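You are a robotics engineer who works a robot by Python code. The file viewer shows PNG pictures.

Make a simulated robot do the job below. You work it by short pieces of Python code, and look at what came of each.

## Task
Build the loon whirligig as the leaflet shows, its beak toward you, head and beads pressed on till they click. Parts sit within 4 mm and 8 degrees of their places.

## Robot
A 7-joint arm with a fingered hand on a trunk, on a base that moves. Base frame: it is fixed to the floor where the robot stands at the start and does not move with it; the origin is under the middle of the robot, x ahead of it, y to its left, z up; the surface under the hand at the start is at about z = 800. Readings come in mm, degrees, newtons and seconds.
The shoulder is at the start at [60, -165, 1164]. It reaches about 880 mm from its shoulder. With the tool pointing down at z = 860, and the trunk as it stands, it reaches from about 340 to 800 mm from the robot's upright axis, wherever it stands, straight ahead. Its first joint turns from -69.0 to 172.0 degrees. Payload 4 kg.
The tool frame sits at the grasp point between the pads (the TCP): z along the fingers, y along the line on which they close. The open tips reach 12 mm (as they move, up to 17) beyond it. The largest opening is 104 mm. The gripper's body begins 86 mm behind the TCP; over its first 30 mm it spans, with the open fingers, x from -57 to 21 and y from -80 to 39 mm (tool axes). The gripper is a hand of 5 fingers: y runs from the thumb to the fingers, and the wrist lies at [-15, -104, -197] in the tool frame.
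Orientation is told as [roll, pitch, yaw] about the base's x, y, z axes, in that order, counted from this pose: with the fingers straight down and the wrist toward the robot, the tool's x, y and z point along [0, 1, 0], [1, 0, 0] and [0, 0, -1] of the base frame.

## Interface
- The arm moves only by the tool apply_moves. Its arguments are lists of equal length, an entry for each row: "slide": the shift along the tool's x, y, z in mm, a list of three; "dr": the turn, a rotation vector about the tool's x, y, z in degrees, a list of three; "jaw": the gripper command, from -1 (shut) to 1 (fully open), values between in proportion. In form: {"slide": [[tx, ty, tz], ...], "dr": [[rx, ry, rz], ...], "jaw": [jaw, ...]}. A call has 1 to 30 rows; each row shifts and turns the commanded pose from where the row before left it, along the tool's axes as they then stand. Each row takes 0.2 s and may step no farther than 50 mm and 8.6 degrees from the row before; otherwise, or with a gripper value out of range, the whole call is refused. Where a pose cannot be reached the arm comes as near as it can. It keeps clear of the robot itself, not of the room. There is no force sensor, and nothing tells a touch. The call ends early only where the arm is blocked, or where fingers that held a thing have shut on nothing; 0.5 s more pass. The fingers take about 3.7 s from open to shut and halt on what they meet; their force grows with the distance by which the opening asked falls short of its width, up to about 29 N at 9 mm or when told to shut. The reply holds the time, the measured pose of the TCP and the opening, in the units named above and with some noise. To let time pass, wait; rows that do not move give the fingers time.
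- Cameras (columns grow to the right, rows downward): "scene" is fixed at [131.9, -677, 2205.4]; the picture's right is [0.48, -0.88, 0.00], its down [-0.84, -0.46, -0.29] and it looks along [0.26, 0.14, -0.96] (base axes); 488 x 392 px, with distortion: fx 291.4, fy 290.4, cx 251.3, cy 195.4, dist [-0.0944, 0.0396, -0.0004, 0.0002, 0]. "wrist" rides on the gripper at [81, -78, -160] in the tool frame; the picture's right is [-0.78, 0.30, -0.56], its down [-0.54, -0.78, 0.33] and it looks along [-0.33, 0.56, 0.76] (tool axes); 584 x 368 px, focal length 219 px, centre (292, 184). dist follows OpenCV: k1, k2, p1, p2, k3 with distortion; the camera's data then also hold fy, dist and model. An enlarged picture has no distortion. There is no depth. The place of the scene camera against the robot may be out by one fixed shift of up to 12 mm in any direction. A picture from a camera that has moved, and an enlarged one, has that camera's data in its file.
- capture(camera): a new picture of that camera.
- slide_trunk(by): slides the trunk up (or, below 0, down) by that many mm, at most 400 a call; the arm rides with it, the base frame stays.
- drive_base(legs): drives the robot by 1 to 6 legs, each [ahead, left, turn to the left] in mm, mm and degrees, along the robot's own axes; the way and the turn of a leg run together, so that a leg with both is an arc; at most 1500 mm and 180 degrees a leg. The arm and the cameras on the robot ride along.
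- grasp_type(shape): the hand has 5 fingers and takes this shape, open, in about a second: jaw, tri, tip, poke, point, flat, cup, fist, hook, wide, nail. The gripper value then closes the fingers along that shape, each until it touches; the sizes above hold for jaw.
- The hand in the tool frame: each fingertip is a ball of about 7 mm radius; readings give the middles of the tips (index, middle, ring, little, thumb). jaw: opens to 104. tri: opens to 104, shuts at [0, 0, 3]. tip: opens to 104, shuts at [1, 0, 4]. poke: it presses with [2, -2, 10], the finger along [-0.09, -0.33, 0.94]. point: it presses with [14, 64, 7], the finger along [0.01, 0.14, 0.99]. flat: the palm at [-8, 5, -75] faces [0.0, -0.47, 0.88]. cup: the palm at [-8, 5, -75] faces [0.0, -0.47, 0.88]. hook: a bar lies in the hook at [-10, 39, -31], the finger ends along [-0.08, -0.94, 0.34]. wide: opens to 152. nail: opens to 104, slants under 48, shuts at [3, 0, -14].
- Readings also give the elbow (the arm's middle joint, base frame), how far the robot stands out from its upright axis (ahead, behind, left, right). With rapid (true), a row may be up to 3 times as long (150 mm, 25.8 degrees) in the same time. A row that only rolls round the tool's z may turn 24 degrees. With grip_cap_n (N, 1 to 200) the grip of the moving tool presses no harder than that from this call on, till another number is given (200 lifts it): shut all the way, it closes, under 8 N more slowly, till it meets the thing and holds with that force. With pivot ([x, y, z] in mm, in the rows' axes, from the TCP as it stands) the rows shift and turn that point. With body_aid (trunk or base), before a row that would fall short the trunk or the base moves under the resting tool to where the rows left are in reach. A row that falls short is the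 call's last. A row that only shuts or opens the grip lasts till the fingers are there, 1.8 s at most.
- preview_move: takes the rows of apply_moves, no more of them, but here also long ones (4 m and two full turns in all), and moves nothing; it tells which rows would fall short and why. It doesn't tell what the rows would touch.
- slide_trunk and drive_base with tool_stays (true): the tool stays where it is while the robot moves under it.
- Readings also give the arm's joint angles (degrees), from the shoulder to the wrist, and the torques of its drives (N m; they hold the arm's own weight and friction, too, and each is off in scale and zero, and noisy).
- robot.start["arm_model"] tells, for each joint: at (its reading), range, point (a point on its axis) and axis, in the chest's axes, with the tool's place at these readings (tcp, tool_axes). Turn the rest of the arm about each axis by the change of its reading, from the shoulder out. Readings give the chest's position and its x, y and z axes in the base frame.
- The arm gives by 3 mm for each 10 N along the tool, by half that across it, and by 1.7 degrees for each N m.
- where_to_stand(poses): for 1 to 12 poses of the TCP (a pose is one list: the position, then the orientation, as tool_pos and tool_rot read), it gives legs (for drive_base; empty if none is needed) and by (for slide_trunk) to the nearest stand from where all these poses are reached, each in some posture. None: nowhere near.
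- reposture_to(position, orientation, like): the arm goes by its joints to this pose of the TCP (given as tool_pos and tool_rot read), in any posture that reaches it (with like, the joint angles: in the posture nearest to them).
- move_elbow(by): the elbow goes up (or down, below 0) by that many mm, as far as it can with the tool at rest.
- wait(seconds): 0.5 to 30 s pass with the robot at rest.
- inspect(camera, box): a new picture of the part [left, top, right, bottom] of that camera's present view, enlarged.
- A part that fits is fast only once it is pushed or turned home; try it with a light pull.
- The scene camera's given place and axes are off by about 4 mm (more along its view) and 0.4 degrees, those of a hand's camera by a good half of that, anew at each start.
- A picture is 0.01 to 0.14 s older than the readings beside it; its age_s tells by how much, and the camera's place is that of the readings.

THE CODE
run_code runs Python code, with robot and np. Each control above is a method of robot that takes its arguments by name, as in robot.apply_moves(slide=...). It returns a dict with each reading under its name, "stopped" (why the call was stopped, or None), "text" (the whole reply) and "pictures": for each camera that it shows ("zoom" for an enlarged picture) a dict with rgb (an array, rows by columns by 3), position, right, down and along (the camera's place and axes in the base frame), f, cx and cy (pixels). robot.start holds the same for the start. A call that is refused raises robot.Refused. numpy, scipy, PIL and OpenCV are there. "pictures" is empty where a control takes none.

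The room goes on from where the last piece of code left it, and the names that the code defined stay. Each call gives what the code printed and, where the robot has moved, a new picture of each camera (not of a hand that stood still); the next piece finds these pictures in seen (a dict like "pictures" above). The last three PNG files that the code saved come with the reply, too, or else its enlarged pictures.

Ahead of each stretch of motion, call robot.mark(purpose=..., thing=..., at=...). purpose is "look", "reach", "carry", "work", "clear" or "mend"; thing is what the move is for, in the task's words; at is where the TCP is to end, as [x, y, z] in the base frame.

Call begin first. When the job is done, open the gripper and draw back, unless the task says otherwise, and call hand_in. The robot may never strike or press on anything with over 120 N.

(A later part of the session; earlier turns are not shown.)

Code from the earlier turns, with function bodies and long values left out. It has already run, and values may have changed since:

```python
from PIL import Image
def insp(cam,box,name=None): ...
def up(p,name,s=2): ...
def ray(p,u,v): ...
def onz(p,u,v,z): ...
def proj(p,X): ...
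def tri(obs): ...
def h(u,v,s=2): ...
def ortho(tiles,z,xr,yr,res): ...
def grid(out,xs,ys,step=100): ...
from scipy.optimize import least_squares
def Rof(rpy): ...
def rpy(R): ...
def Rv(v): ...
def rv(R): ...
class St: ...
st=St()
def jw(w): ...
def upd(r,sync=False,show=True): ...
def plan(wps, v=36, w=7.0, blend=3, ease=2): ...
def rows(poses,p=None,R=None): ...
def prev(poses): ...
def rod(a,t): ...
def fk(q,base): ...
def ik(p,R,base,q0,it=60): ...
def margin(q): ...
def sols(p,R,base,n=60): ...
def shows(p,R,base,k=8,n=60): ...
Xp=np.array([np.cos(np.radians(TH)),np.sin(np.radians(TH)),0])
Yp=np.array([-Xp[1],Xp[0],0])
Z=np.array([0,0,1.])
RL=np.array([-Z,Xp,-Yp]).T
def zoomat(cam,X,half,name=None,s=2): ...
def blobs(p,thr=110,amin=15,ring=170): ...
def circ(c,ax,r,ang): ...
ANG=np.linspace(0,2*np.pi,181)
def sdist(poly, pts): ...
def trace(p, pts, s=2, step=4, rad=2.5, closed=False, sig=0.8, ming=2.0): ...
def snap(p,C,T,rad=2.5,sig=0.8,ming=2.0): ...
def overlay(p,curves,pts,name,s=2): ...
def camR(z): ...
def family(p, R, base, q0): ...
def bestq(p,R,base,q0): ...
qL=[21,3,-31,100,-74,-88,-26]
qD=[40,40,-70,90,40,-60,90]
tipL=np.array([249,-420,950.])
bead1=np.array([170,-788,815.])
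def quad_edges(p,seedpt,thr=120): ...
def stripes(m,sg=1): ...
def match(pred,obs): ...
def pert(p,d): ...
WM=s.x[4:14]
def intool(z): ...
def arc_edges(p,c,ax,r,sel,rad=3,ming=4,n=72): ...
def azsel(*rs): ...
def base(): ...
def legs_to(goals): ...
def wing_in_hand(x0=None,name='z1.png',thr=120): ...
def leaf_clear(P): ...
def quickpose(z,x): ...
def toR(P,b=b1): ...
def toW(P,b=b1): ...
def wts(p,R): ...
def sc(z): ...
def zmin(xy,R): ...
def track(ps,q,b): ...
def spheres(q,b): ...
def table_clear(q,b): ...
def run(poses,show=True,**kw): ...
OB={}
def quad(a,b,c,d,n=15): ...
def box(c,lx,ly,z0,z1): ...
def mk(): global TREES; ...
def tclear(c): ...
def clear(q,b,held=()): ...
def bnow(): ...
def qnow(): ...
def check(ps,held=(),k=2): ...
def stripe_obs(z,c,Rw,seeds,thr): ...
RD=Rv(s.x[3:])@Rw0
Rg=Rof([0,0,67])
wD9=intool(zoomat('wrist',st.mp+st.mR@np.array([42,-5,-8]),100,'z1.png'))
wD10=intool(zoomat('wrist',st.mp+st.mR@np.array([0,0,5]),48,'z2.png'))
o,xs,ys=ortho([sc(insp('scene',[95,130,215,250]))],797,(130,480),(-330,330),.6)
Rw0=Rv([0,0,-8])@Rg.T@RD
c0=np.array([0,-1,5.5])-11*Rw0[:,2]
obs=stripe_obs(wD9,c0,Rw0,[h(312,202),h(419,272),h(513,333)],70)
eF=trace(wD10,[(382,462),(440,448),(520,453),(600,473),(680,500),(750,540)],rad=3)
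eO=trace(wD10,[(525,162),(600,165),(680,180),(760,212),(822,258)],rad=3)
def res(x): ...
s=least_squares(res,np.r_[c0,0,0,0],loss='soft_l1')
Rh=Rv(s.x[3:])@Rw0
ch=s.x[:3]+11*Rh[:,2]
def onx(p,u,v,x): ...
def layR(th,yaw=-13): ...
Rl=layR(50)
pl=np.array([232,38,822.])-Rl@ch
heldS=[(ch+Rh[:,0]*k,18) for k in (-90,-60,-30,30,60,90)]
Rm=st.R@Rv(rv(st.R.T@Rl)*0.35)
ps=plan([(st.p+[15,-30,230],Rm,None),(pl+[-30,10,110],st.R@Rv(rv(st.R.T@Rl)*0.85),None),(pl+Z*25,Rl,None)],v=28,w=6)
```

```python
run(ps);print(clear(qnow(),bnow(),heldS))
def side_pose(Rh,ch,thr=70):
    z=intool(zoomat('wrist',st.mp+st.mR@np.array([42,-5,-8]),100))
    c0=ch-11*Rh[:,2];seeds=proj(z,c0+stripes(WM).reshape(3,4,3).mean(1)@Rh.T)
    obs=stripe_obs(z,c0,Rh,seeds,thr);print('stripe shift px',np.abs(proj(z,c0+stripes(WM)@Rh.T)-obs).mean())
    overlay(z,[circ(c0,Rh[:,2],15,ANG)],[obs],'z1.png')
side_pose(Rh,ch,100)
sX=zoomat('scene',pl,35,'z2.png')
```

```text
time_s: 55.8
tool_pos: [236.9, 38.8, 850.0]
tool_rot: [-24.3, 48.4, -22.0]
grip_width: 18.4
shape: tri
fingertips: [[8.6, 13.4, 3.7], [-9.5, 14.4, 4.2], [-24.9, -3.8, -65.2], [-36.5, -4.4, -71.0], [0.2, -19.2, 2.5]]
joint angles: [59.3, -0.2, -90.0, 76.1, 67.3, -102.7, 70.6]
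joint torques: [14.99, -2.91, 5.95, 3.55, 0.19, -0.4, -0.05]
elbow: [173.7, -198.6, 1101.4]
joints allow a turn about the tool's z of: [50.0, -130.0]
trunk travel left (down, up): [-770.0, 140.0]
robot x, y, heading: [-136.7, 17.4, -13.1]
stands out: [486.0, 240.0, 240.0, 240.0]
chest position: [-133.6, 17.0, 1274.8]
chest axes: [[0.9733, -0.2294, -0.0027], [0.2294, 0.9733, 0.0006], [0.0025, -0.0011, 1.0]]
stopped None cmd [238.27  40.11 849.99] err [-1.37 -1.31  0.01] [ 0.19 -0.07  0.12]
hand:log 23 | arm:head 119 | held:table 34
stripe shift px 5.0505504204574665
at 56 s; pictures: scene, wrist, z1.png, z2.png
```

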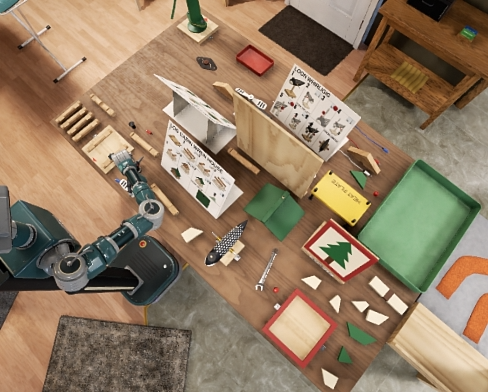

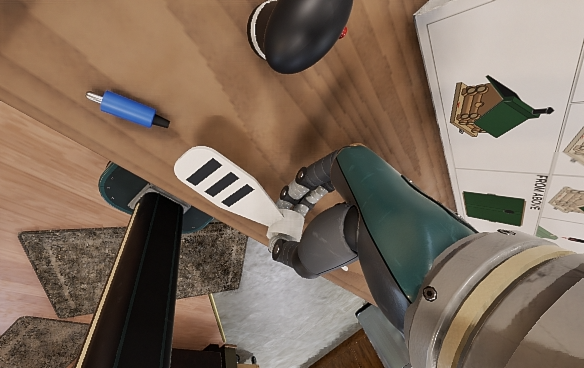

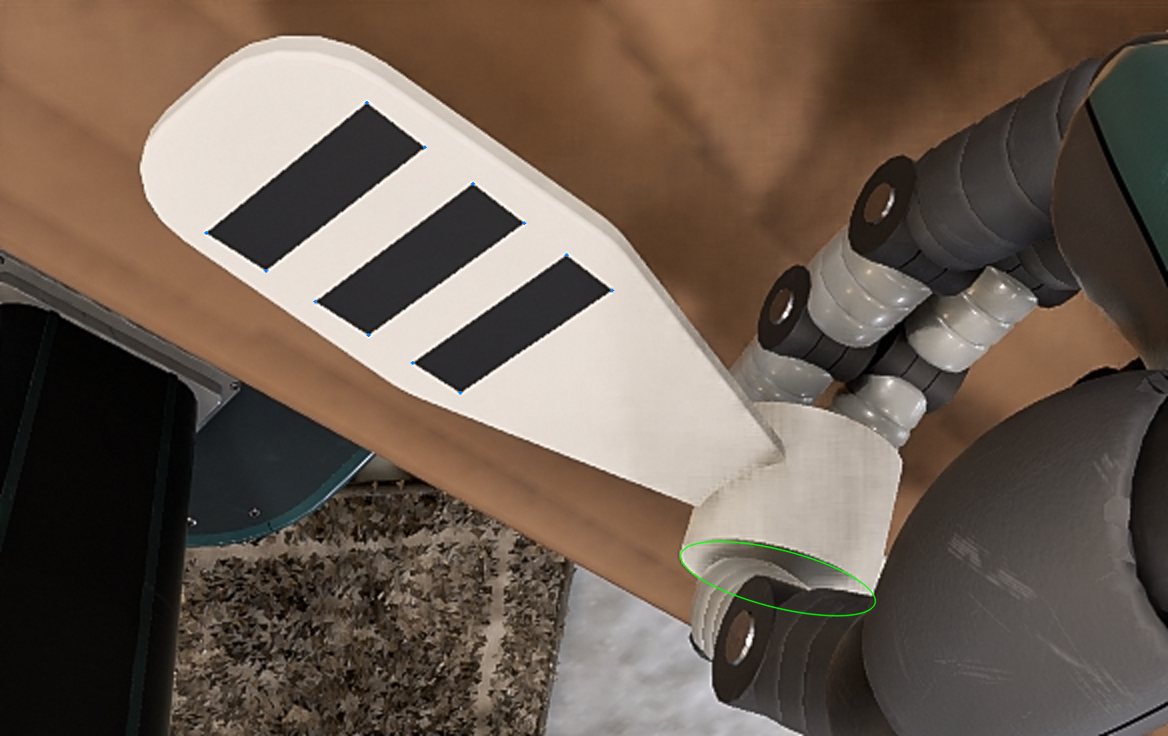

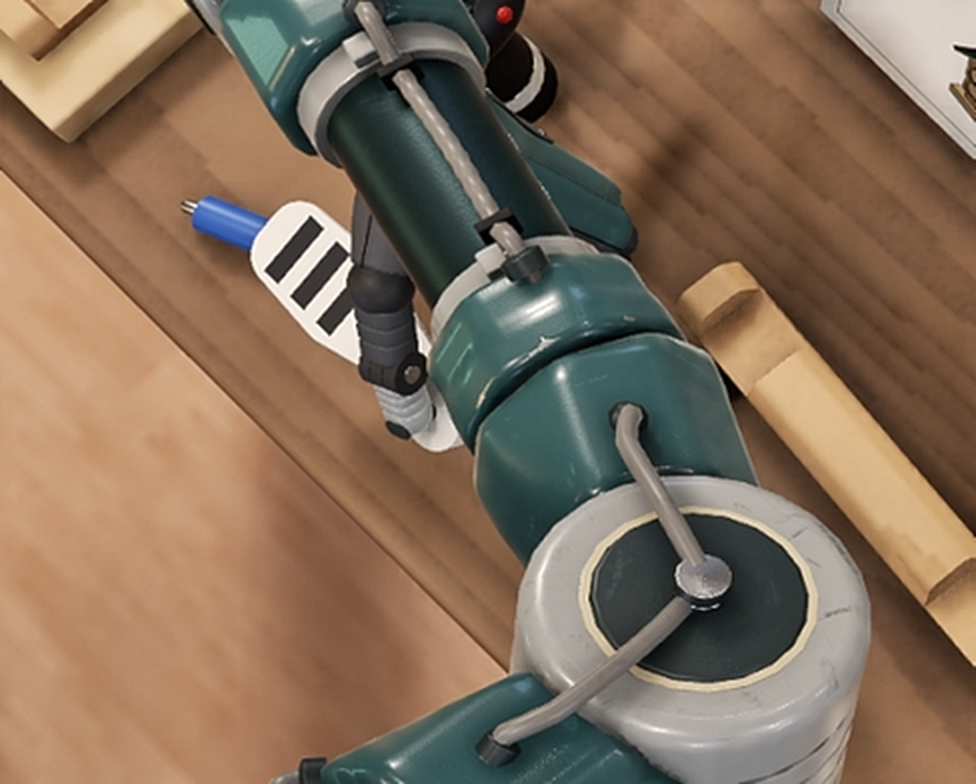

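```python
robot.mark(purpose='mend',thing='fallen wing',at=[241,38,819])
p=np.array([241,38,819.]);run(plan([(p,None,None)],v=10),show=False);print(st.mp,st.r['stopped'],st.r['fingertips'],st.r['joint torques'])
ps=[(p-st.R[:,1]*2.6*(i+1),st.R,jw(23+5.2*i)) for i in range(5)]
pe=ps[-1][0]
ps+=[(pe-st.R[:,2]*d,st.R,jw(44)) for d in (3,7,12,17,23,30)]
ps+=[(pe-st.R[:,2]*32+Z*d,st.R,jw(50)) for d in (8,20,28)]
run(ps)
wX=zoomat('wrist',[255,60,810],130,'z1.png');sX=zoomat('scene',[255,40,810],35,'z2.png')
```

```text
[240.4  37.1 821.8] None [[8.3, 12.5, 4.2], [-9.0, 12.3, 3.2], [-24.9, -3.8, -65.2], [-36.5, -4.4, -71.0], [0.7, -19.5, 4.4]] [11.8, -3.33, 3.86, 3.17, 0.11, 0.37, 0.09]
time_s: 60.7
tool_pos: [256.3, 43.1, 875.1]
tool_rot: [-24.3, 48.3, -22.0]
grip_width: 48.4
shape: tri
fingertips: [[8.3, 31.7, 3.4], [-8.9, 32.5, 3.4], [-25.1, -6.3, -55.5], [-37.6, -8.6, -62.5], [0.1, -33.1, 2.9]]
joint angles: [64.2, -1.9, -91.4, 73.6, 72.2, -102.3, 69.7]
joint torques: [15.9, -3.64, 6.4, 2.48, 0.29, -0.45, -0.04]
elbow: [191.2, -196.2, 1128.0]
joints allow a turn about the tool's z of: [50.0, -120.0]
trunk travel left (down, up): [-770.0, 140.0]
robot x, y, heading: [-136.6, 17.4, -13.1]
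stands out: [504.0, 240.0, 240.0, 240.0]
chest position: [-131.7, 17.6, 1274.4]
chest axes: [[0.9733, -0.2294, -0.0027], [0.2294, 0.9733, 0.0005], [0.0026, -0.0011, 1.0]]
stopped None cmd [258.2   45.33 876.04] err [-1.9  -2.23 -0.94] [ 0.16 -0.16  0.12]
at 61 s; pictures: scene, wrist, z1.png, z2.png
```

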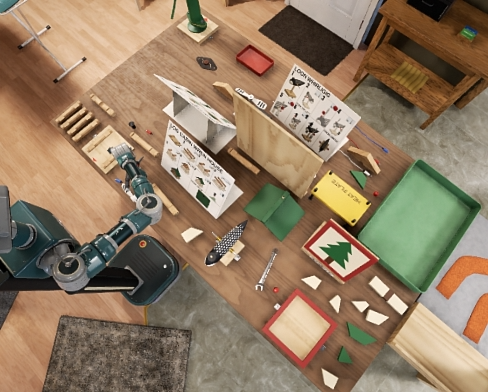

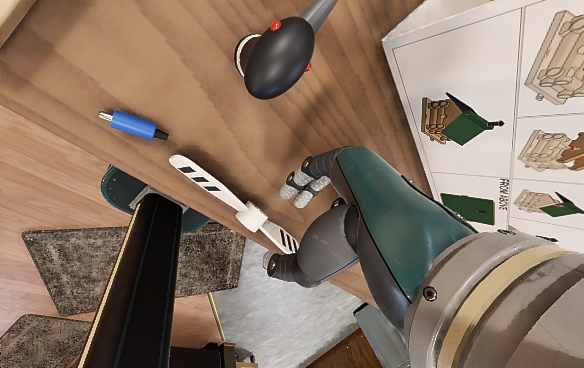

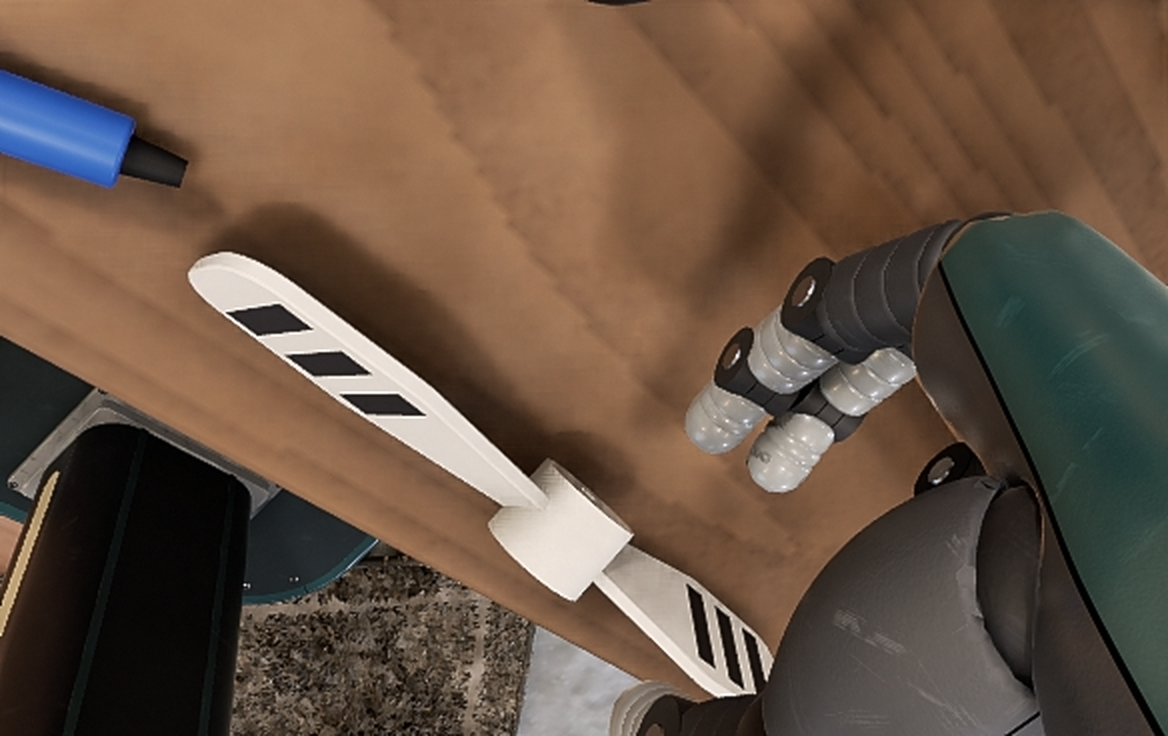

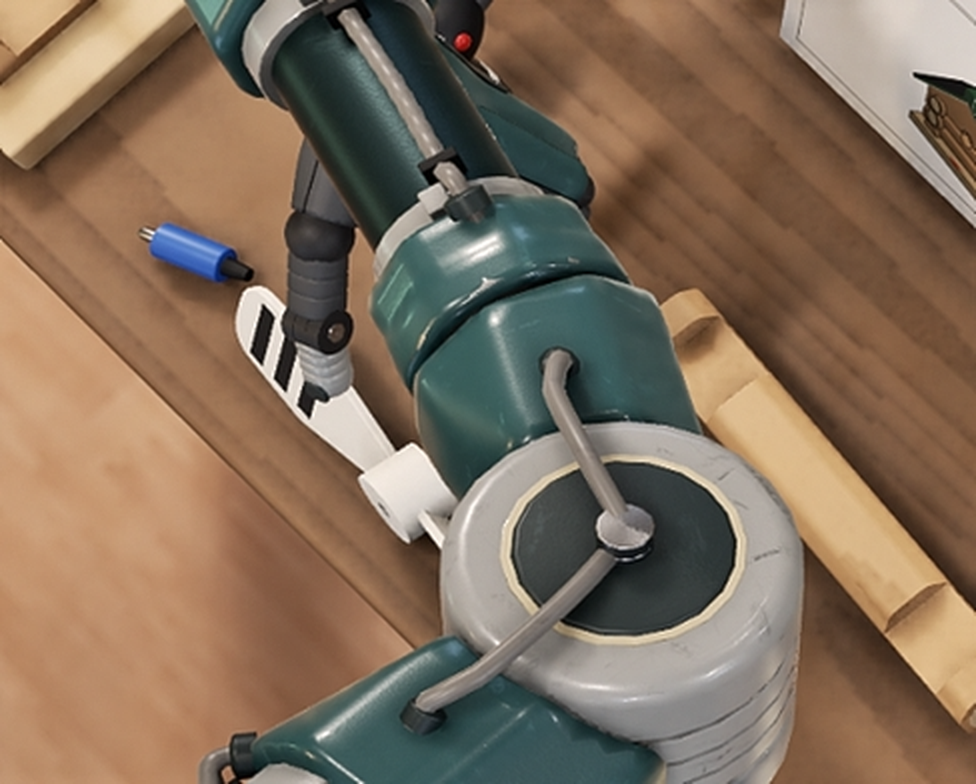

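```python
Rw0=np.array([Yp,np.cross(Xp,Yp),Xp]).T;c0=onz(wX,*h(560,530),812)-11*Xp
seeds=[h(268,319),h(328,364),h(383,404)]
obs=np.array([h(*p) for p in [(257,335),(311,329),(227,313),(279,303),(314,376),(369,373),(286,355),(340,350),(368,415),(426,415),(341,395),(397,393)]])
eF=trace(wX,[(492,532),(512,556),(540,582),(570,599)],rad=2)
def res(x):
    Rw=Rv(x[3:])@Rw0;c=x[:3];ax=Rw[:,2]
    return np.r_[(proj(wX,c+stripes(WM)@Rw.T)-obs).ravel()/.5,sdist(proj(wX,circ(c,ax,14.96,ANG)),eF),(proj(wX,c+22*ax)-h(590,494))/.7,(proj(sc(sX),c)-h(381,507))/2]
s=least_squares(res,np.r_[c0,0,0,0],loss='soft_l1');print(s.x,np.std(s.fun))
RD=Rv(s.x[3:])@Rw0;cD=s.x[:3]+11*RD[:,2];print(cD,RD,cD@Xp)
wH5=zoomat('wrist',[372,116,850],85,'z1.png')
```

```text
[202.12  43.9  815.32   1.79  15.05  -4.16] 0.9688402261491625
[212.26  40.71 812.48] [[ 0.29  0.26  0.92]
 [ 0.96 -0.04 -0.29]
 [-0.04  0.97 -0.26]] 197.6614255242122
at 61 s; pictures: z1.png
```

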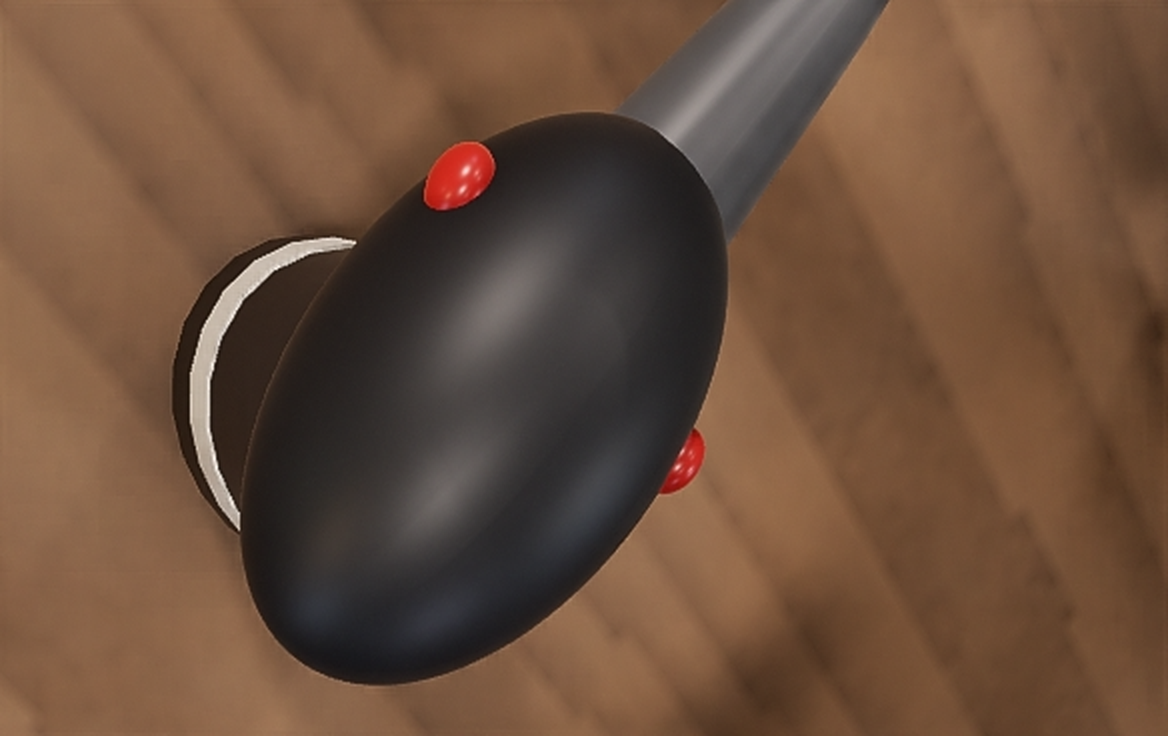

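```python
Rg=Rof([0,0,-17.5]);f=Rg[:,1];piv=cD+6.7*f-17.35*Z
def thumb_at(a,b): return piv+a*f+b*Z+32*f+6*Z
robot.mark(purpose='mend',thing='fallen wing',at=[float(x) for x in thumb_at(3,38)])
ps=plan([(thumb_at(-31,58),Rg,jw(48)),(thumb_at(-30,28),None,None)],v=20,w=6.5,blend=2);check(ps,k=4)
run(ps,show=False);print(st.mp-st.p,st.r['stopped'])
zoomat('wrist',cD,60,'z2.png')
if not st.r['stopped']:
    run(plan([(thumb_at(-22,30),None,None),(thumb_at(-12,35),None,None),(thumb_at(-4,37),None,None),(thumb_at(2,38),None,None)],v=4,blend=1,ease=1))
wX=zoomat('wrist',cD+17*f+35*Rg[:,0],95,'z1.png')
```

```text
0 [257.  45. 875.] [  64.   -1.  -91.   76.   71. -102.   72.] 0.0 elbow [ 192. -200. 1127.] hand:log 39 | arm:head 146
4 [240.  42. 868.] [ 64.   7. -97. 101.  53. -96.  94.] 0.0 elbow [ 180. -246. 1125.] hand:log 52 | arm:head 176
8 [222.  39. 858.] [  62.   10. -108.  116.   25. -100.  115.] 0.0 elbow [ 167. -258. 1109.] hand:table 44 | arm:loon 163
11 [221.  38. 829.] [  59.    9. -113.  113.   18.  -98.  119.] 0.0 elbow [ 159. -255. 1095.] hand:table 15 | arm:loon 159
[-1.76  0.21 -1.73] None
time_s: 66.1
tool_pos: [250.0, 27.4, 838.9]
tool_rot: [0.2, -0.1, -17.5]
grip_width: 47.2
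shape: tri
fingertips: [[8.9, 31.1, 4.9], [-8.9, 30.5, 4.1], [-25.1, -6.3, -55.5], [-37.6, -8.6, -62.5], [-0.2, -31.8, 2.8]]
joint angles: [61.4, 10.7, -110.0, 111.4, 20.1, -95.1, 115.3]
joint torques: [11.88, -1.9, 5.47, 3.51, -0.72, -0.33, 0.02]
elbow: [160.2, -265.9, 1106.5]
joints allow a turn about the tool's z of: [70.0, -360.0]
trunk travel left (down, up): [-770.0, 140.0]
robot x, y, heading: [-136.7, 17.5, -13.1]
stands out: [438.0, 240.0, 240.0, 278.0]
chest position: [-132.9, 17.4, 1274.8]
chest axes: [[0.9733, -0.2294, -0.0022], [0.2294, 0.9733, 0.001], [0.0019, -0.0015, 1.0]]
stopped None cmd [251.07  28.47 839.13] err [-1.07 -1.07 -0.23] [ 0.16 -0.16  0.  ]
at 66 s; pictures: scene, wrist, z2.png, z1.png
```

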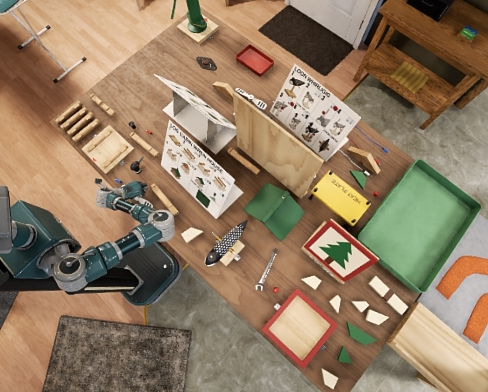

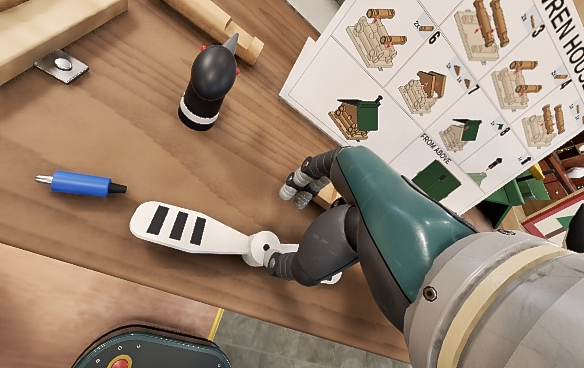

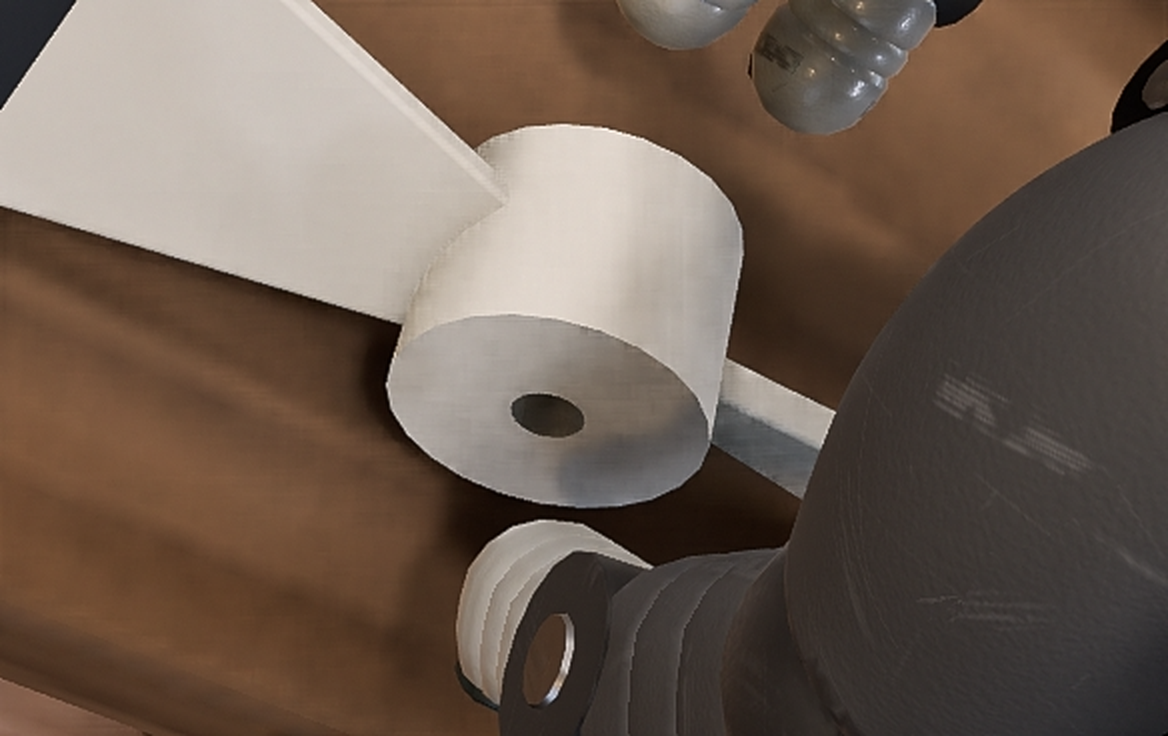

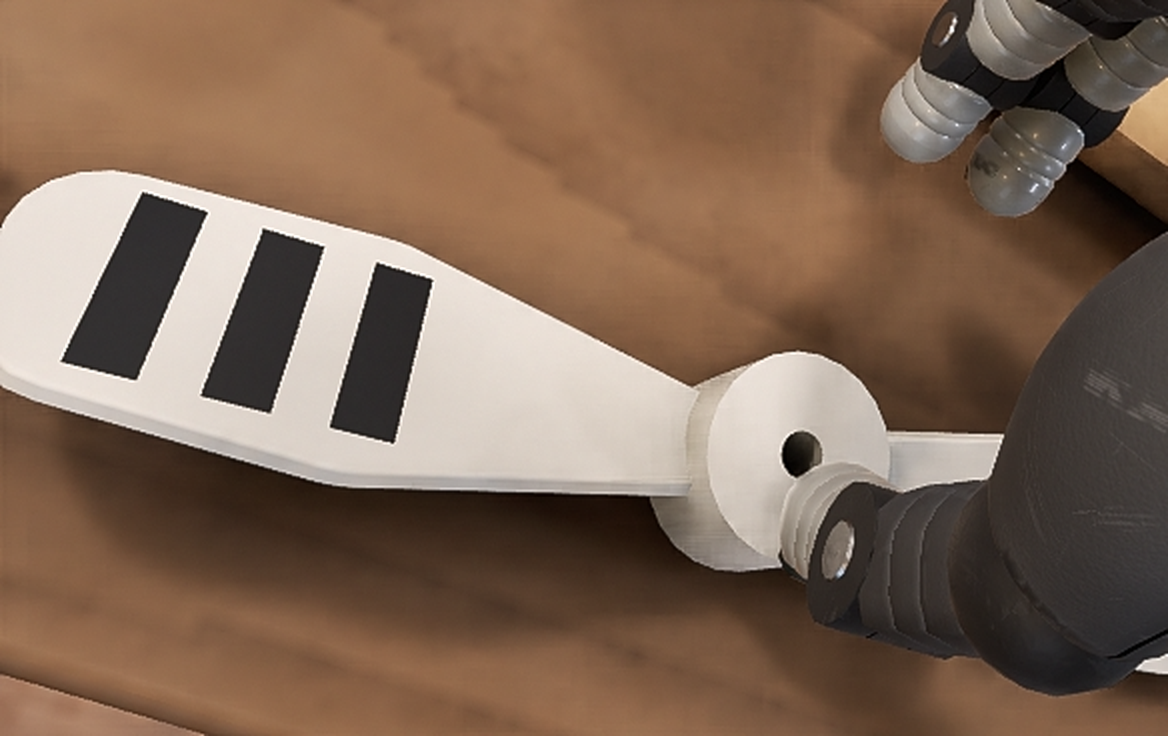

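```python
def wing_on_table(z,c0,yaw0,thr=120,hole=(0,360),rim=(60,150),name=None):
    b=[q for q in blobs(z,thr,ring=thr+5) if q[2]>500];R_=Rof([0,0,yaw0])
    pc=proj(z,c0+stripes(WM).reshape(3,4,3).mean(1)@R_.T)
    b=sorted(sorted(b,key=lambda q:np.linalg.norm(np.array(q[:2])-pc[1]))[:3],key=lambda q:np.array(q[:2])@(pc[2]-pc[0]))
    obs=stripe_obs(z,c0,R_,b,thr)
    x=least_squares(lambda x:np.r_[(proj(z,x[:3]+stripes(WM)@Rof([0,0,x[3]]).T)-obs).ravel(),(x[2]-817)*.3],np.r_[c0,yaw0]).x
    for rad in (4,2):
        R_=Rof([0,0,x[3]]);T=lambda sel:(lambda D:sel(D@st.mR))
        e1=arc_edges(z,x[:3],Z,WM[7],T(azsel(rim)),rad);e2=arc_edges(z,x[:3],Z,WM[8],T(azsel(hole)),rad,n=24)
        s=least_squares(lambda x:np.r_[(proj(z,x[:3]+stripes(WM)@Rof([0,0,x[3]]).T)-obs).ravel()/.3,sdist(proj(z,circ(x[:3],Z,WM[7],ANG)),e1)/.5,sdist(proj(z,circ(x[:3],Z,WM[8],ANG)),e2)/.5],x,loss='soft_l1');x=s.x
    print('wing on table',x,np.std(s.fun).round(2))
    if name: overlay(z,[circ(x[:3],Z,15,ANG),circ(x[:3]-22*Z,Z,15,ANG)],[obs,e1,e2],name)
    return x
x=wing_on_table(wX,onz(wX,*h(802,454),817),-20,hole=(0,200))
Rg=Rof([0,0,x[3]]);pg=np.array([x[0],x[1],x[2]-4.5])+Rg@[1.5,-0.8,0]+[1,0.5,0]
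robot.mark(purpose='reach',thing='left wing',at=[float(v) for v in pg])
run(plan([(pg+Z*25,Rg,None),(pg,None,None)],v=12,blend=1.5),show=False);print(st.mp,st.mp-st.p,st.r['joint torques'],st.r['fingertips'])
run([(st.p,st.R,-1),(st.p,st.R,-1)],grip_cap_n=6)
xw=wing_in_hand(np.array([-2,0,-4,0,0,-4.]))
```

```text
wing on table [231.03  36.22 817.43  -5.93] 0.61
[228.5  37.6 812. ] [-2.89 -0.7  -0.93] [11.15, -2.55, 5.15, 3.75, -0.59, -0.2, -0.01] [[8.9, 30.6, 3.6], [-8.9, 30.5, 4.1], [-25.1, -6.3, -55.5], [-37.6, -8.6, -62.5], [-0.2, -31.8, 2.8]]
time_s: 69.8
tool_pos: [228.7, 37.6, 811.9]
tool_rot: [0.2, 0.2, -6.2]
grip_width: 20.5
shape: tri
fingertips: [[8.8, 13.1, 3.7], [-7.8, 17.1, 4.2], [-23.7, -7.0, -62.8], [-36.4, -8.3, -66.9], [-0.1, -21.9, 2.8]]
joint angles: [60.9, 11.4, -115.7, 111.8, 14.9, -87.0, 111.1]
joint torques: [11.8, -1.64, 5.44, 3.67, -0.69, -0.28, -0.02]
elbow: [155.0, -269.6, 1101.8]
joints allow a turn about the tool's z of: [80.0, -360.0]
trunk travel left (down, up): [-770.0, 140.0]
robot x, y, heading: [-136.7, 17.5, -13.1]
stands out: [431.0, 240.0, 240.0, 285.0]
chest position: [-132.9, 17.0, 1276.1]
chest axes: [[0.9733, -0.2294, -0.0021], [0.2294, 0.9733, 0.0011], [0.0018, -0.0015, 1.0]]
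stopped None cmd [231.39  38.3  812.93] err [-2.69 -0.7  -1.03] [ 0.22  0.18 -0.27]
wing in hand [ -4.04  -0.47  -4.27   0.13   0.1  -11.08] sd [0.02 0.03 0.05 0.1  0.08 0.04] rms 0.49 mouth [-4.01 -0.52 17.73]
at 70 s; pictures: scene, wrist, z1.png
```

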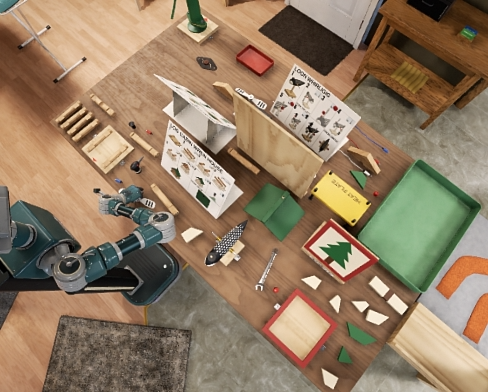

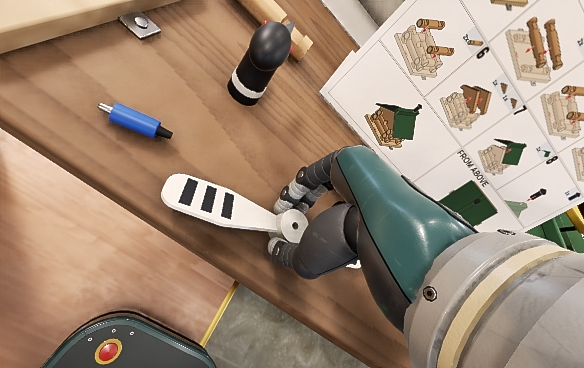

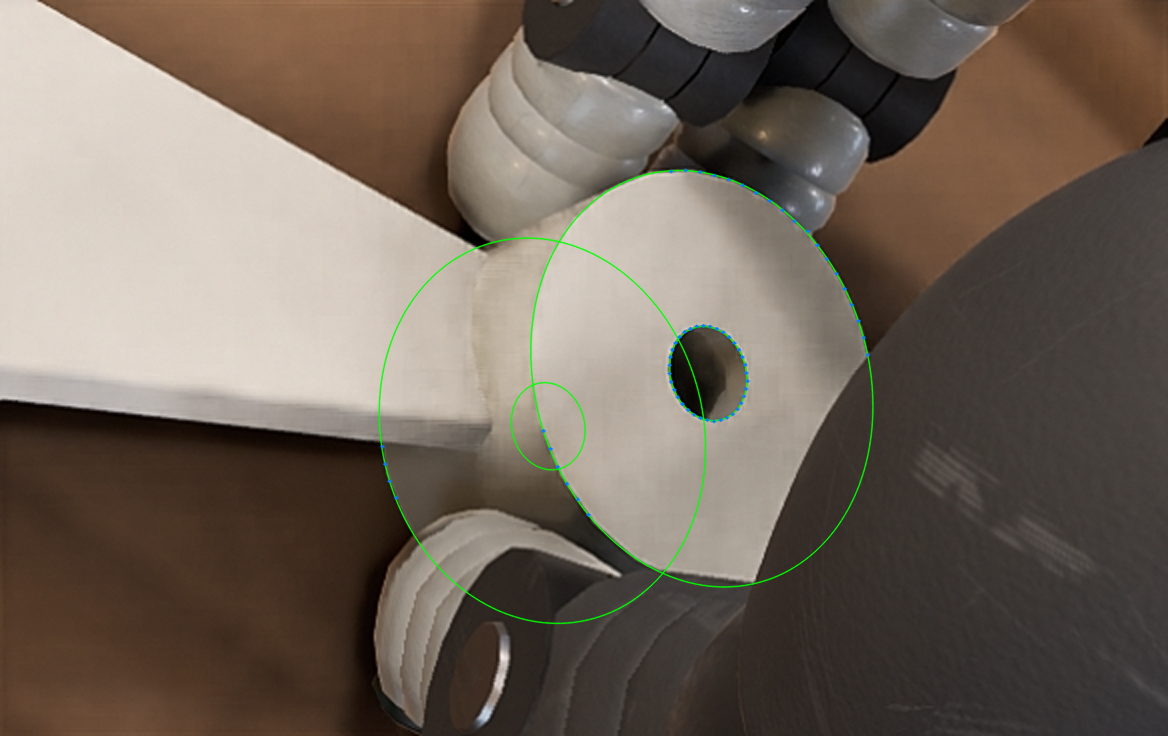

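```python
def heldW(xw):
    Rw=Rv(xw[3:]);return [(xw[:3]+Rw[:,2]*11+Rw[:,0]*k,18) for k in (-90,-60,-30,0,30,60,90)]
Rt=RL@Rv(xw[3:]).T
pre=np.array([262,-345,955.])
for mid,fr in (([235,-40,930],.25),([250,-120,950],.4)):
    Rm=Rv([0,-20,0])@st.R@Rv(rv(st.R.T@Rt)*fr)
    ps=plan([(st.p+Z*35,None,None),(mid,Rm,None),(pre,Rt,None)],v=26,w=6)
    check(ps,heldW(xw));prev(ps)
print(bestq(pre,Rt,bnow(),qL),bestq(tipL-20*Yp,Rt,bnow(),qL))
```

```text
0 [231.  38. 821.] [  62.   12. -115.  113.   16.  -87.  111.] 0.0 elbow [ 160. -271. 1110.] hand:table 7 | arm:loon 152 | held:table 0
2 [232.  26. 856.] [  64.   11. -114.  118.   17.  -95.  111.] 0.0 elbow [ 168. -271. 1124.] hand:table 42 | arm:loon 160 | held:table 30
4 [233.  -2. 890.] [  67.   10. -116.  122.   15. -108.  111.] 0.0 elbow [ 177. -264. 1137.] hand:table 76 | arm:loon 173 | held:table 52
6 [235. -35. 919.] [  84.   -2. -130.  124.   32. -113.  130.] 0.0 elbow [ 220. -207. 1228.] hand:log 96 | arm:table 227 | held:table 69
8 [238. -77. 933.] [  89.   -4. -134.  124.   40. -115.  131.] 0.0 elbow [ 225. -195. 1258.] hand:log 99 | arm:table 223 | held:log 65
10 [ 243. -126.  937.] [  92.   -3. -138.  122.   46. -115.  126.] 0.0 elbow [ 224. -202. 1271.] hand:log 97 | arm:table 208 | held:log 44
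12 [ 247. -175.  941.] [  93.   -2. -142.  119.   50. -115.  120.] 0.0 elbow [ 224. -206. 1279.] hand:log 98 | arm:table 188 | held:log 28
14 [ 251. -223.  945.] [  94.   -1. -147.  115.   52. -115.  113.] 3.8 elbow [ 222. -215. 1281.] hand:table 97 | arm:table 167 | held:log 24
16 [ 256. -272.  949.] [  93.    6. -147.  109.   49. -115.   99.] 30.0 elbow [ 213. -253. 1276.] hand:log 64 | arm:log 148 | held:table 53
18 [ 260. -321.  953.] [  89.   13. -147.  102.   40. -115.   85.] 52.9 elbow [ 198. -292. 1257.] hand:log 28 | arm:log 110 | held:table 49
20 [ 262. -345.  955.] [  87.   16. -147.   97.   35. -115.   78.] 61.2 elbow [ 188. -309. 1243.] hand:log 13 | arm:log 88 | held:table 46
21 every row is in reach
fingertips at the last pose, as now bent (base frame): [[273.0, -354.0, 947.0], [273.0, -354.0, 964.0], [262.0, -283.0, 976.0], [260.0, -278.0, 987.0], [239.0, -345.0, 949.0]]
0 [231.  38. 821.] [  62.   12. -115.  113.   16.  -87.  111.] 0.0 elbow [ 160. -271. 1110.] hand:table 7 | arm:loon 152 | held:table 0
2 [233.  21. 854.] [  65.   12. -114.  118.   18.  -95.  110.] 0.0 elbow [ 168. -275. 1126.] hand:table 40 | arm:loon 157 | held:table 28
4 [238. -17. 884.] [  68.   12. -115.  121.   19. -106.  109.] 0.0 elbow [ 175. -278. 1143.] hand:log 69 | arm:loon 165 | held:table 45
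6 [243. -60. 911.] [  73.   11. -119.  123.   21. -115.  111.] 0.0 elbow [ 186. -276. 1168.] hand:log 81 | arm:loon 184 | held:table 59
8 [ 248. -102.  937.] [  89.    2. -133.  125.   37. -115.  127.] 0.0 elbow [ 219. -229. 1257.] hand:log 97 | arm:table 223 | held:log 57
10 [ 251. -146.  950.] [  94.   -1. -139.  124.   45. -115.  128.] 0.0 elbow [ 222. -213. 1286.] hand:log 107 | arm:table 212 | held:log 48
12 [ 254. -190.  952.] [  95.   -1. -143.  120.   49. -115.  122.] 0.0 elbow [ 222. -215. 1290.] hand:log 108 | arm:table 192 | held:log 37
14 [ 256. -234.  953.] [  95.    1. -147.  115.   51. -115.  113.] 7.3 elbow [ 220. -226. 1289.] hand:log 99 | arm:table 174 | held:log 34
16 [ 258. -279.  954.] [  93.    7. -147.  109.   48. -115.   99.] 31.5 elbow [ 211. -260. 1279.] hand:log 64 | arm:log 149 | held:table 58
18 [ 261. -323.  955.] [  90.   13. -147.  102.   40. -115.   85.] 53.1 elbow [ 197. -294. 1258.] hand:log 29 | arm:log 110 | held:table 50
20 [ 262. -345.  955.] [  87.   16. -147.   97.   35. -115.   78.] 61.2 elbow [ 188. -309. 1243.] hand:log 13 | arm:log 88 | held:table 46
21 every row is in reach
fingertips at the last pose, as now bent (base frame): [[273.0, -354.0, 947.0], [273.0, -354.0, 965.0], [262.0, -284.0, 976.0], [260.0, -278.0, 987.0], [239.0, -345.0, 949.0]]
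(31, array([ -1.,   8., -25., 100., -89., -78.,   5.])) (40, array([ -3.,  17., -16., 101., -81., -71.,   8.]))
at 70 s; pictures: scene, wrist
```

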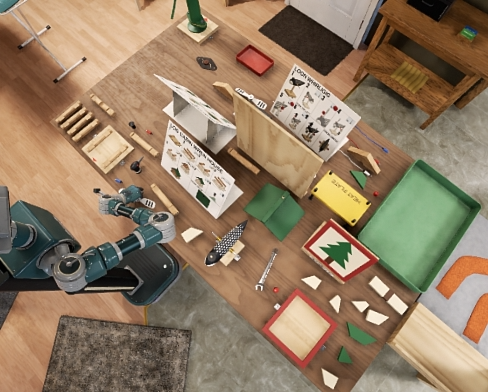

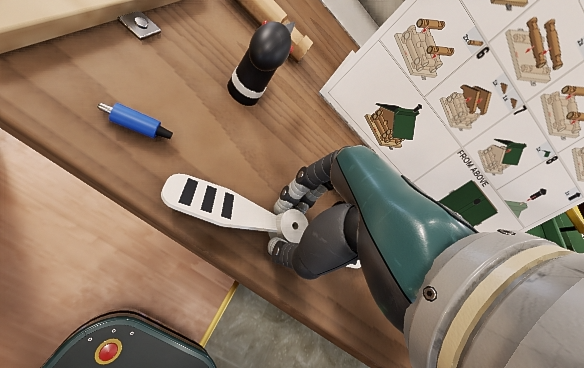

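```python
for q in sorted(family(st.mp,st.mR,bnow(),qnow()),key=lambda q:-q[0]):
    if 5<q[0]<62: print(np.round(q),np.round(fk(q,bnow())[2][3]),clear(q,bnow()))
robot.mark(purpose='carry',thing='left wing',at=[243,-440,950])
upd(robot.move_elbow(by=-150),show=False);print(st.r['stopped'],st.mp,st.r['joint angles'],st.r['fingertips'],st.r['grip_width'])
xw=wing_in_hand(xw,None)
Rt=RL@Rv(xw[3:]).T
Rm=Rv([0,-15,0])@st.R@Rv(rv(st.R.T@Rt)*.3)
pre=np.array([272,-335,962.])
ps=plan([(st.p+Z*35,None,None),([245,-70,960],Rm,None),(pre,Rt,None)],v=26,w=6)
check(ps,heldW(xw));prev(ps);
```

```text
[  61.   12. -116.  112.   15.  -87.  111.] [ 157. -271. 1105.] hand:table -2 | arm:loon 150
[  54.   15. -109.  112.   10.  -88.  104.] [ 130. -281. 1074.] hand:table -2 | arm:loon 129
[  46.   17. -101.  112.    6.  -89.   96.] [ 100. -284. 1045.] hand:table -2 | arm:loon 123
[ 39.  17. -94. 112.   1. -90.  88.] [  68. -282. 1019.] hand:table -2 | arm:loon 131
[ 31.  17. -86. 112.  -4. -90.  81.] [  36. -275.  995.] hand:table -2 | arm:table 138
[ 24.  17. -79. 112.  -8. -89.  73.] [   3. -262.  975.] hand:table -2 | arm:table 134
[ 16.  15. -71. 112. -13. -87.  65.] [ -31. -243.  958.] hand:table -2 | arm:table 141
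[  9.  12. -64. 112. -17. -85.  58.] [ -64. -219.  946.] hand:table -2 | arm:table 148
None [228.1  37.4 812.2] [18.0, 14.6, -72.4, 111.9, -11.9, -88.2, 66.3] [[8.7, 13.4, 4.0], [-8.4, 17.0, 3.6], [-25.1, -4.0, -64.7], [-37.2, -6.1, -70.8], [-0.1, -21.9, 2.8]] 19.2
wing in hand [-3.95 -0.62 -4.25  0.35 -1.42 -9.55] sd [0.02 0.03 0.06 0.1  0.08 0.04] rms 0.51 mouth [-4.51 -0.71 17.74]
0 [231.  38. 821.] [ 19.  15. -72. 113. -11. -89.  66.] 0.0 elbow [ -21. -245.  961.] hand:table 7 | arm:table 137 | held:table -2
2 [233.  25. 857.] [ 21.  14. -72. 118. -13. -97.  63.] 0.0 elbow [ -10. -246.  965.] hand:table 43 | arm:table 134 | held:table 29
4 [237.  -7. 895.] [  24.   15.  -73.  122.  -18. -106.   60.] 0.0 elbow [   6. -251.  973.] hand:log 80 | arm:table 131 | held:table 55
6 [241. -41. 930.] [  28.   15.  -75.  126.  -23. -114.   56.] 0.0 elbow [  24. -260.  984.] hand:log 101 | arm:table 132 | held:table 80
8 [246. -80. 955.] [  21.   14.  -68.  127.  -37. -115.   40.] 0.0 elbow [  -5. -246.  967.] hand:log 117 | arm:table 132 | held:log 80
10 [ 251. -125.  960.] [  19.   15.  -64.  125.  -43. -115.   30.] 0.0 elbow [ -15. -250.  965.] hand:log 118 | arm:table 136 | held:log 62
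12 [ 255. -172.  961.] [  20.   18.  -62.  121.  -48. -115.   22.] 0.0 elbow [ -18. -265.  969.] hand:log 117 | arm:table 139 | held:log 46
14 [ 260. -218.  961.] [  21.   21.  -62.  117.  -51. -115.   18.] 0.0 elbow [ -18. -287.  978.] hand:log 116 | arm:table 143 | held:log 40
16 [ 265. -265.  961.] [  23.   25.  -63.  111.  -53. -114.   15.] 0.0 elbow [ -17. -310.  990.] hand:log 72 | arm:table 144 | held:log 59
18 [ 270. -312.  962.] [  25.   29.  -64.  104.  -55. -113.   13.] 0.0 elbow [ -17. -331. 1002.] hand:log 29 | arm:log 113 | held:table 61
20 [ 272. -335.  962.] [  26.   31.  -65.  101.  -57. -112.   12.] 0.0 elbow [ -17. -340. 1008.] hand:log 9 | arm:log 90 | held:table 62
21 every row is in reach
fingertips at the last pose, as now bent (base frame): [[282.0, -343.0, 954.0], [283.0, -344.0, 972.0], [276.0, -272.0, 986.0], [273.0, -267.0, 998.0], [249.0, -335.0, 957.0]]
at 71 s; pictures: scene, wrist, 287_zoom.png, 289_zoom.png
```

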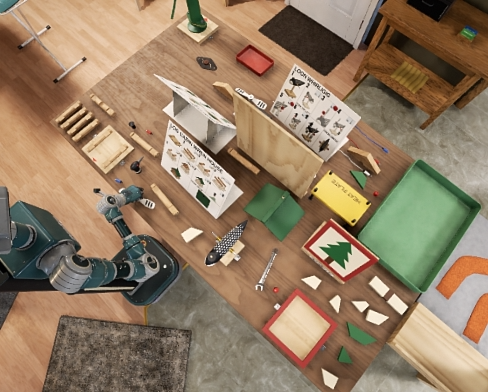

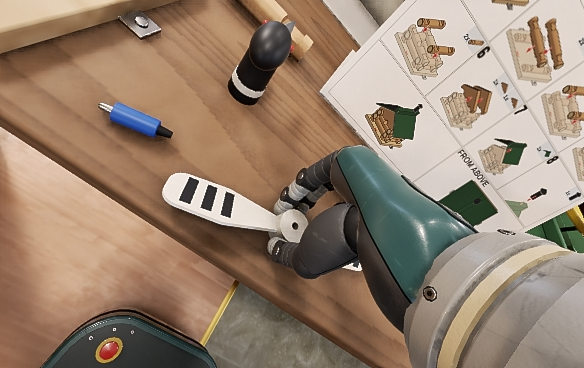

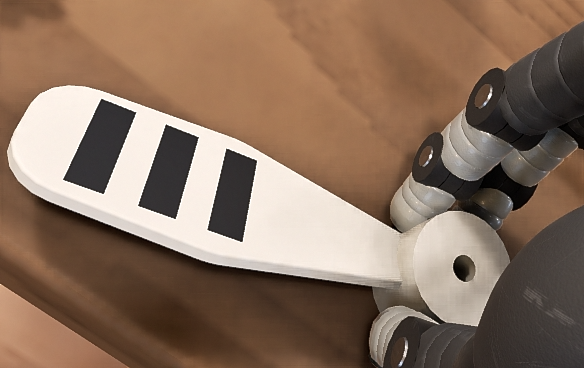

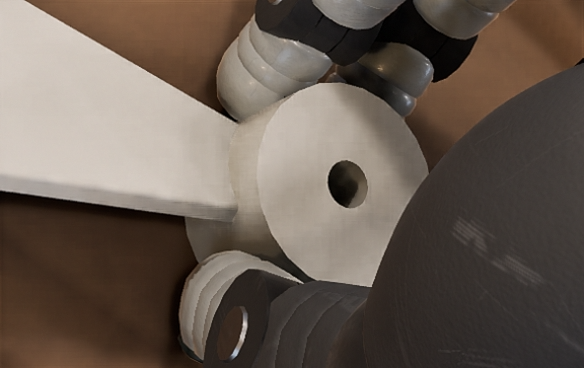

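```python
pre=np.array([270,-335,975.])
ps=plan([(st.p+Z*35,None,None),([245,-70,965],Rm,None),(pre,Rt,None)],v=26,w=6)
r=prev(ps)
if 'every row' in r['text']:
    run(ps);print(clear(qnow(),bnow(),heldW(xw)))
    wL1=zoomat('wrist',[243,-445,950],48,'z2.png')
    sL1=zoomat('scene',[255,-400,960],25,'z3.png')
    xw=wing_in_hand(xw)
```

```text
21 every row is in reach
fingertips at the last pose, as now bent (base frame): [[280.0, -343.0, 968.0], [281.0, -344.0, 985.0], [273.0, -272.0, 999.0], [271.0, -267.0, 1011.0], [247.0, -335.0, 970.0]]
time_s: 76.1
tool_pos: [268.1, -337.9, 973.5]
tool_rot: [-88.1, -9.6, -12.8]
grip_width: 19.3
shape: tri
fingertips: [[7.8, 12.1, 4.6], [-8.4, 17.0, 3.6], [-25.1, -4.0, -64.7], [-37.2, -6.1, -70.8], [-0.1, -21.9, 2.8]]
joint angles: [9.1, 20.3, -40.8, 104.0, -73.7, -95.2, 1.3]
joint torques: [7.92, 1.28, 2.35, 6.36, -1.1, 0.18, 0.07]
elbow: [-73.9, -272.3, 956.9]
joints allow a turn about the tool's z of: [100.0, -110.0]
trunk travel left (down, up): [-770.0, 140.0]
robot x, y, heading: [-136.7, 17.4, -13.1]
stands out: [528.0, 240.0, 240.0, 346.0]
chest position: [-134.0, 15.7, 1274.8]
chest axes: [[0.9733, -0.2294, -0.0015], [0.2294, 0.9733, 0.0019], [0.0011, -0.0022, 1.0]]
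stopped None cmd [ 270. -335.  975.] err [-1.9 -2.9 -1.5] [ 0.47 -0.15  0.05]
hand:log 25 | arm:log 106 | held:axle 61
wing in hand [ 15.89  19.92  14.09 -15.89 -30.29 -16.26] sd [0.4  0.59 0.87 0.74 0.46 0.22] rms 276.88 mouth [ 5.92 27.17 32.31]
at 76 s; pictures: scene, wrist, z2.png, z3.png, z1.png
```

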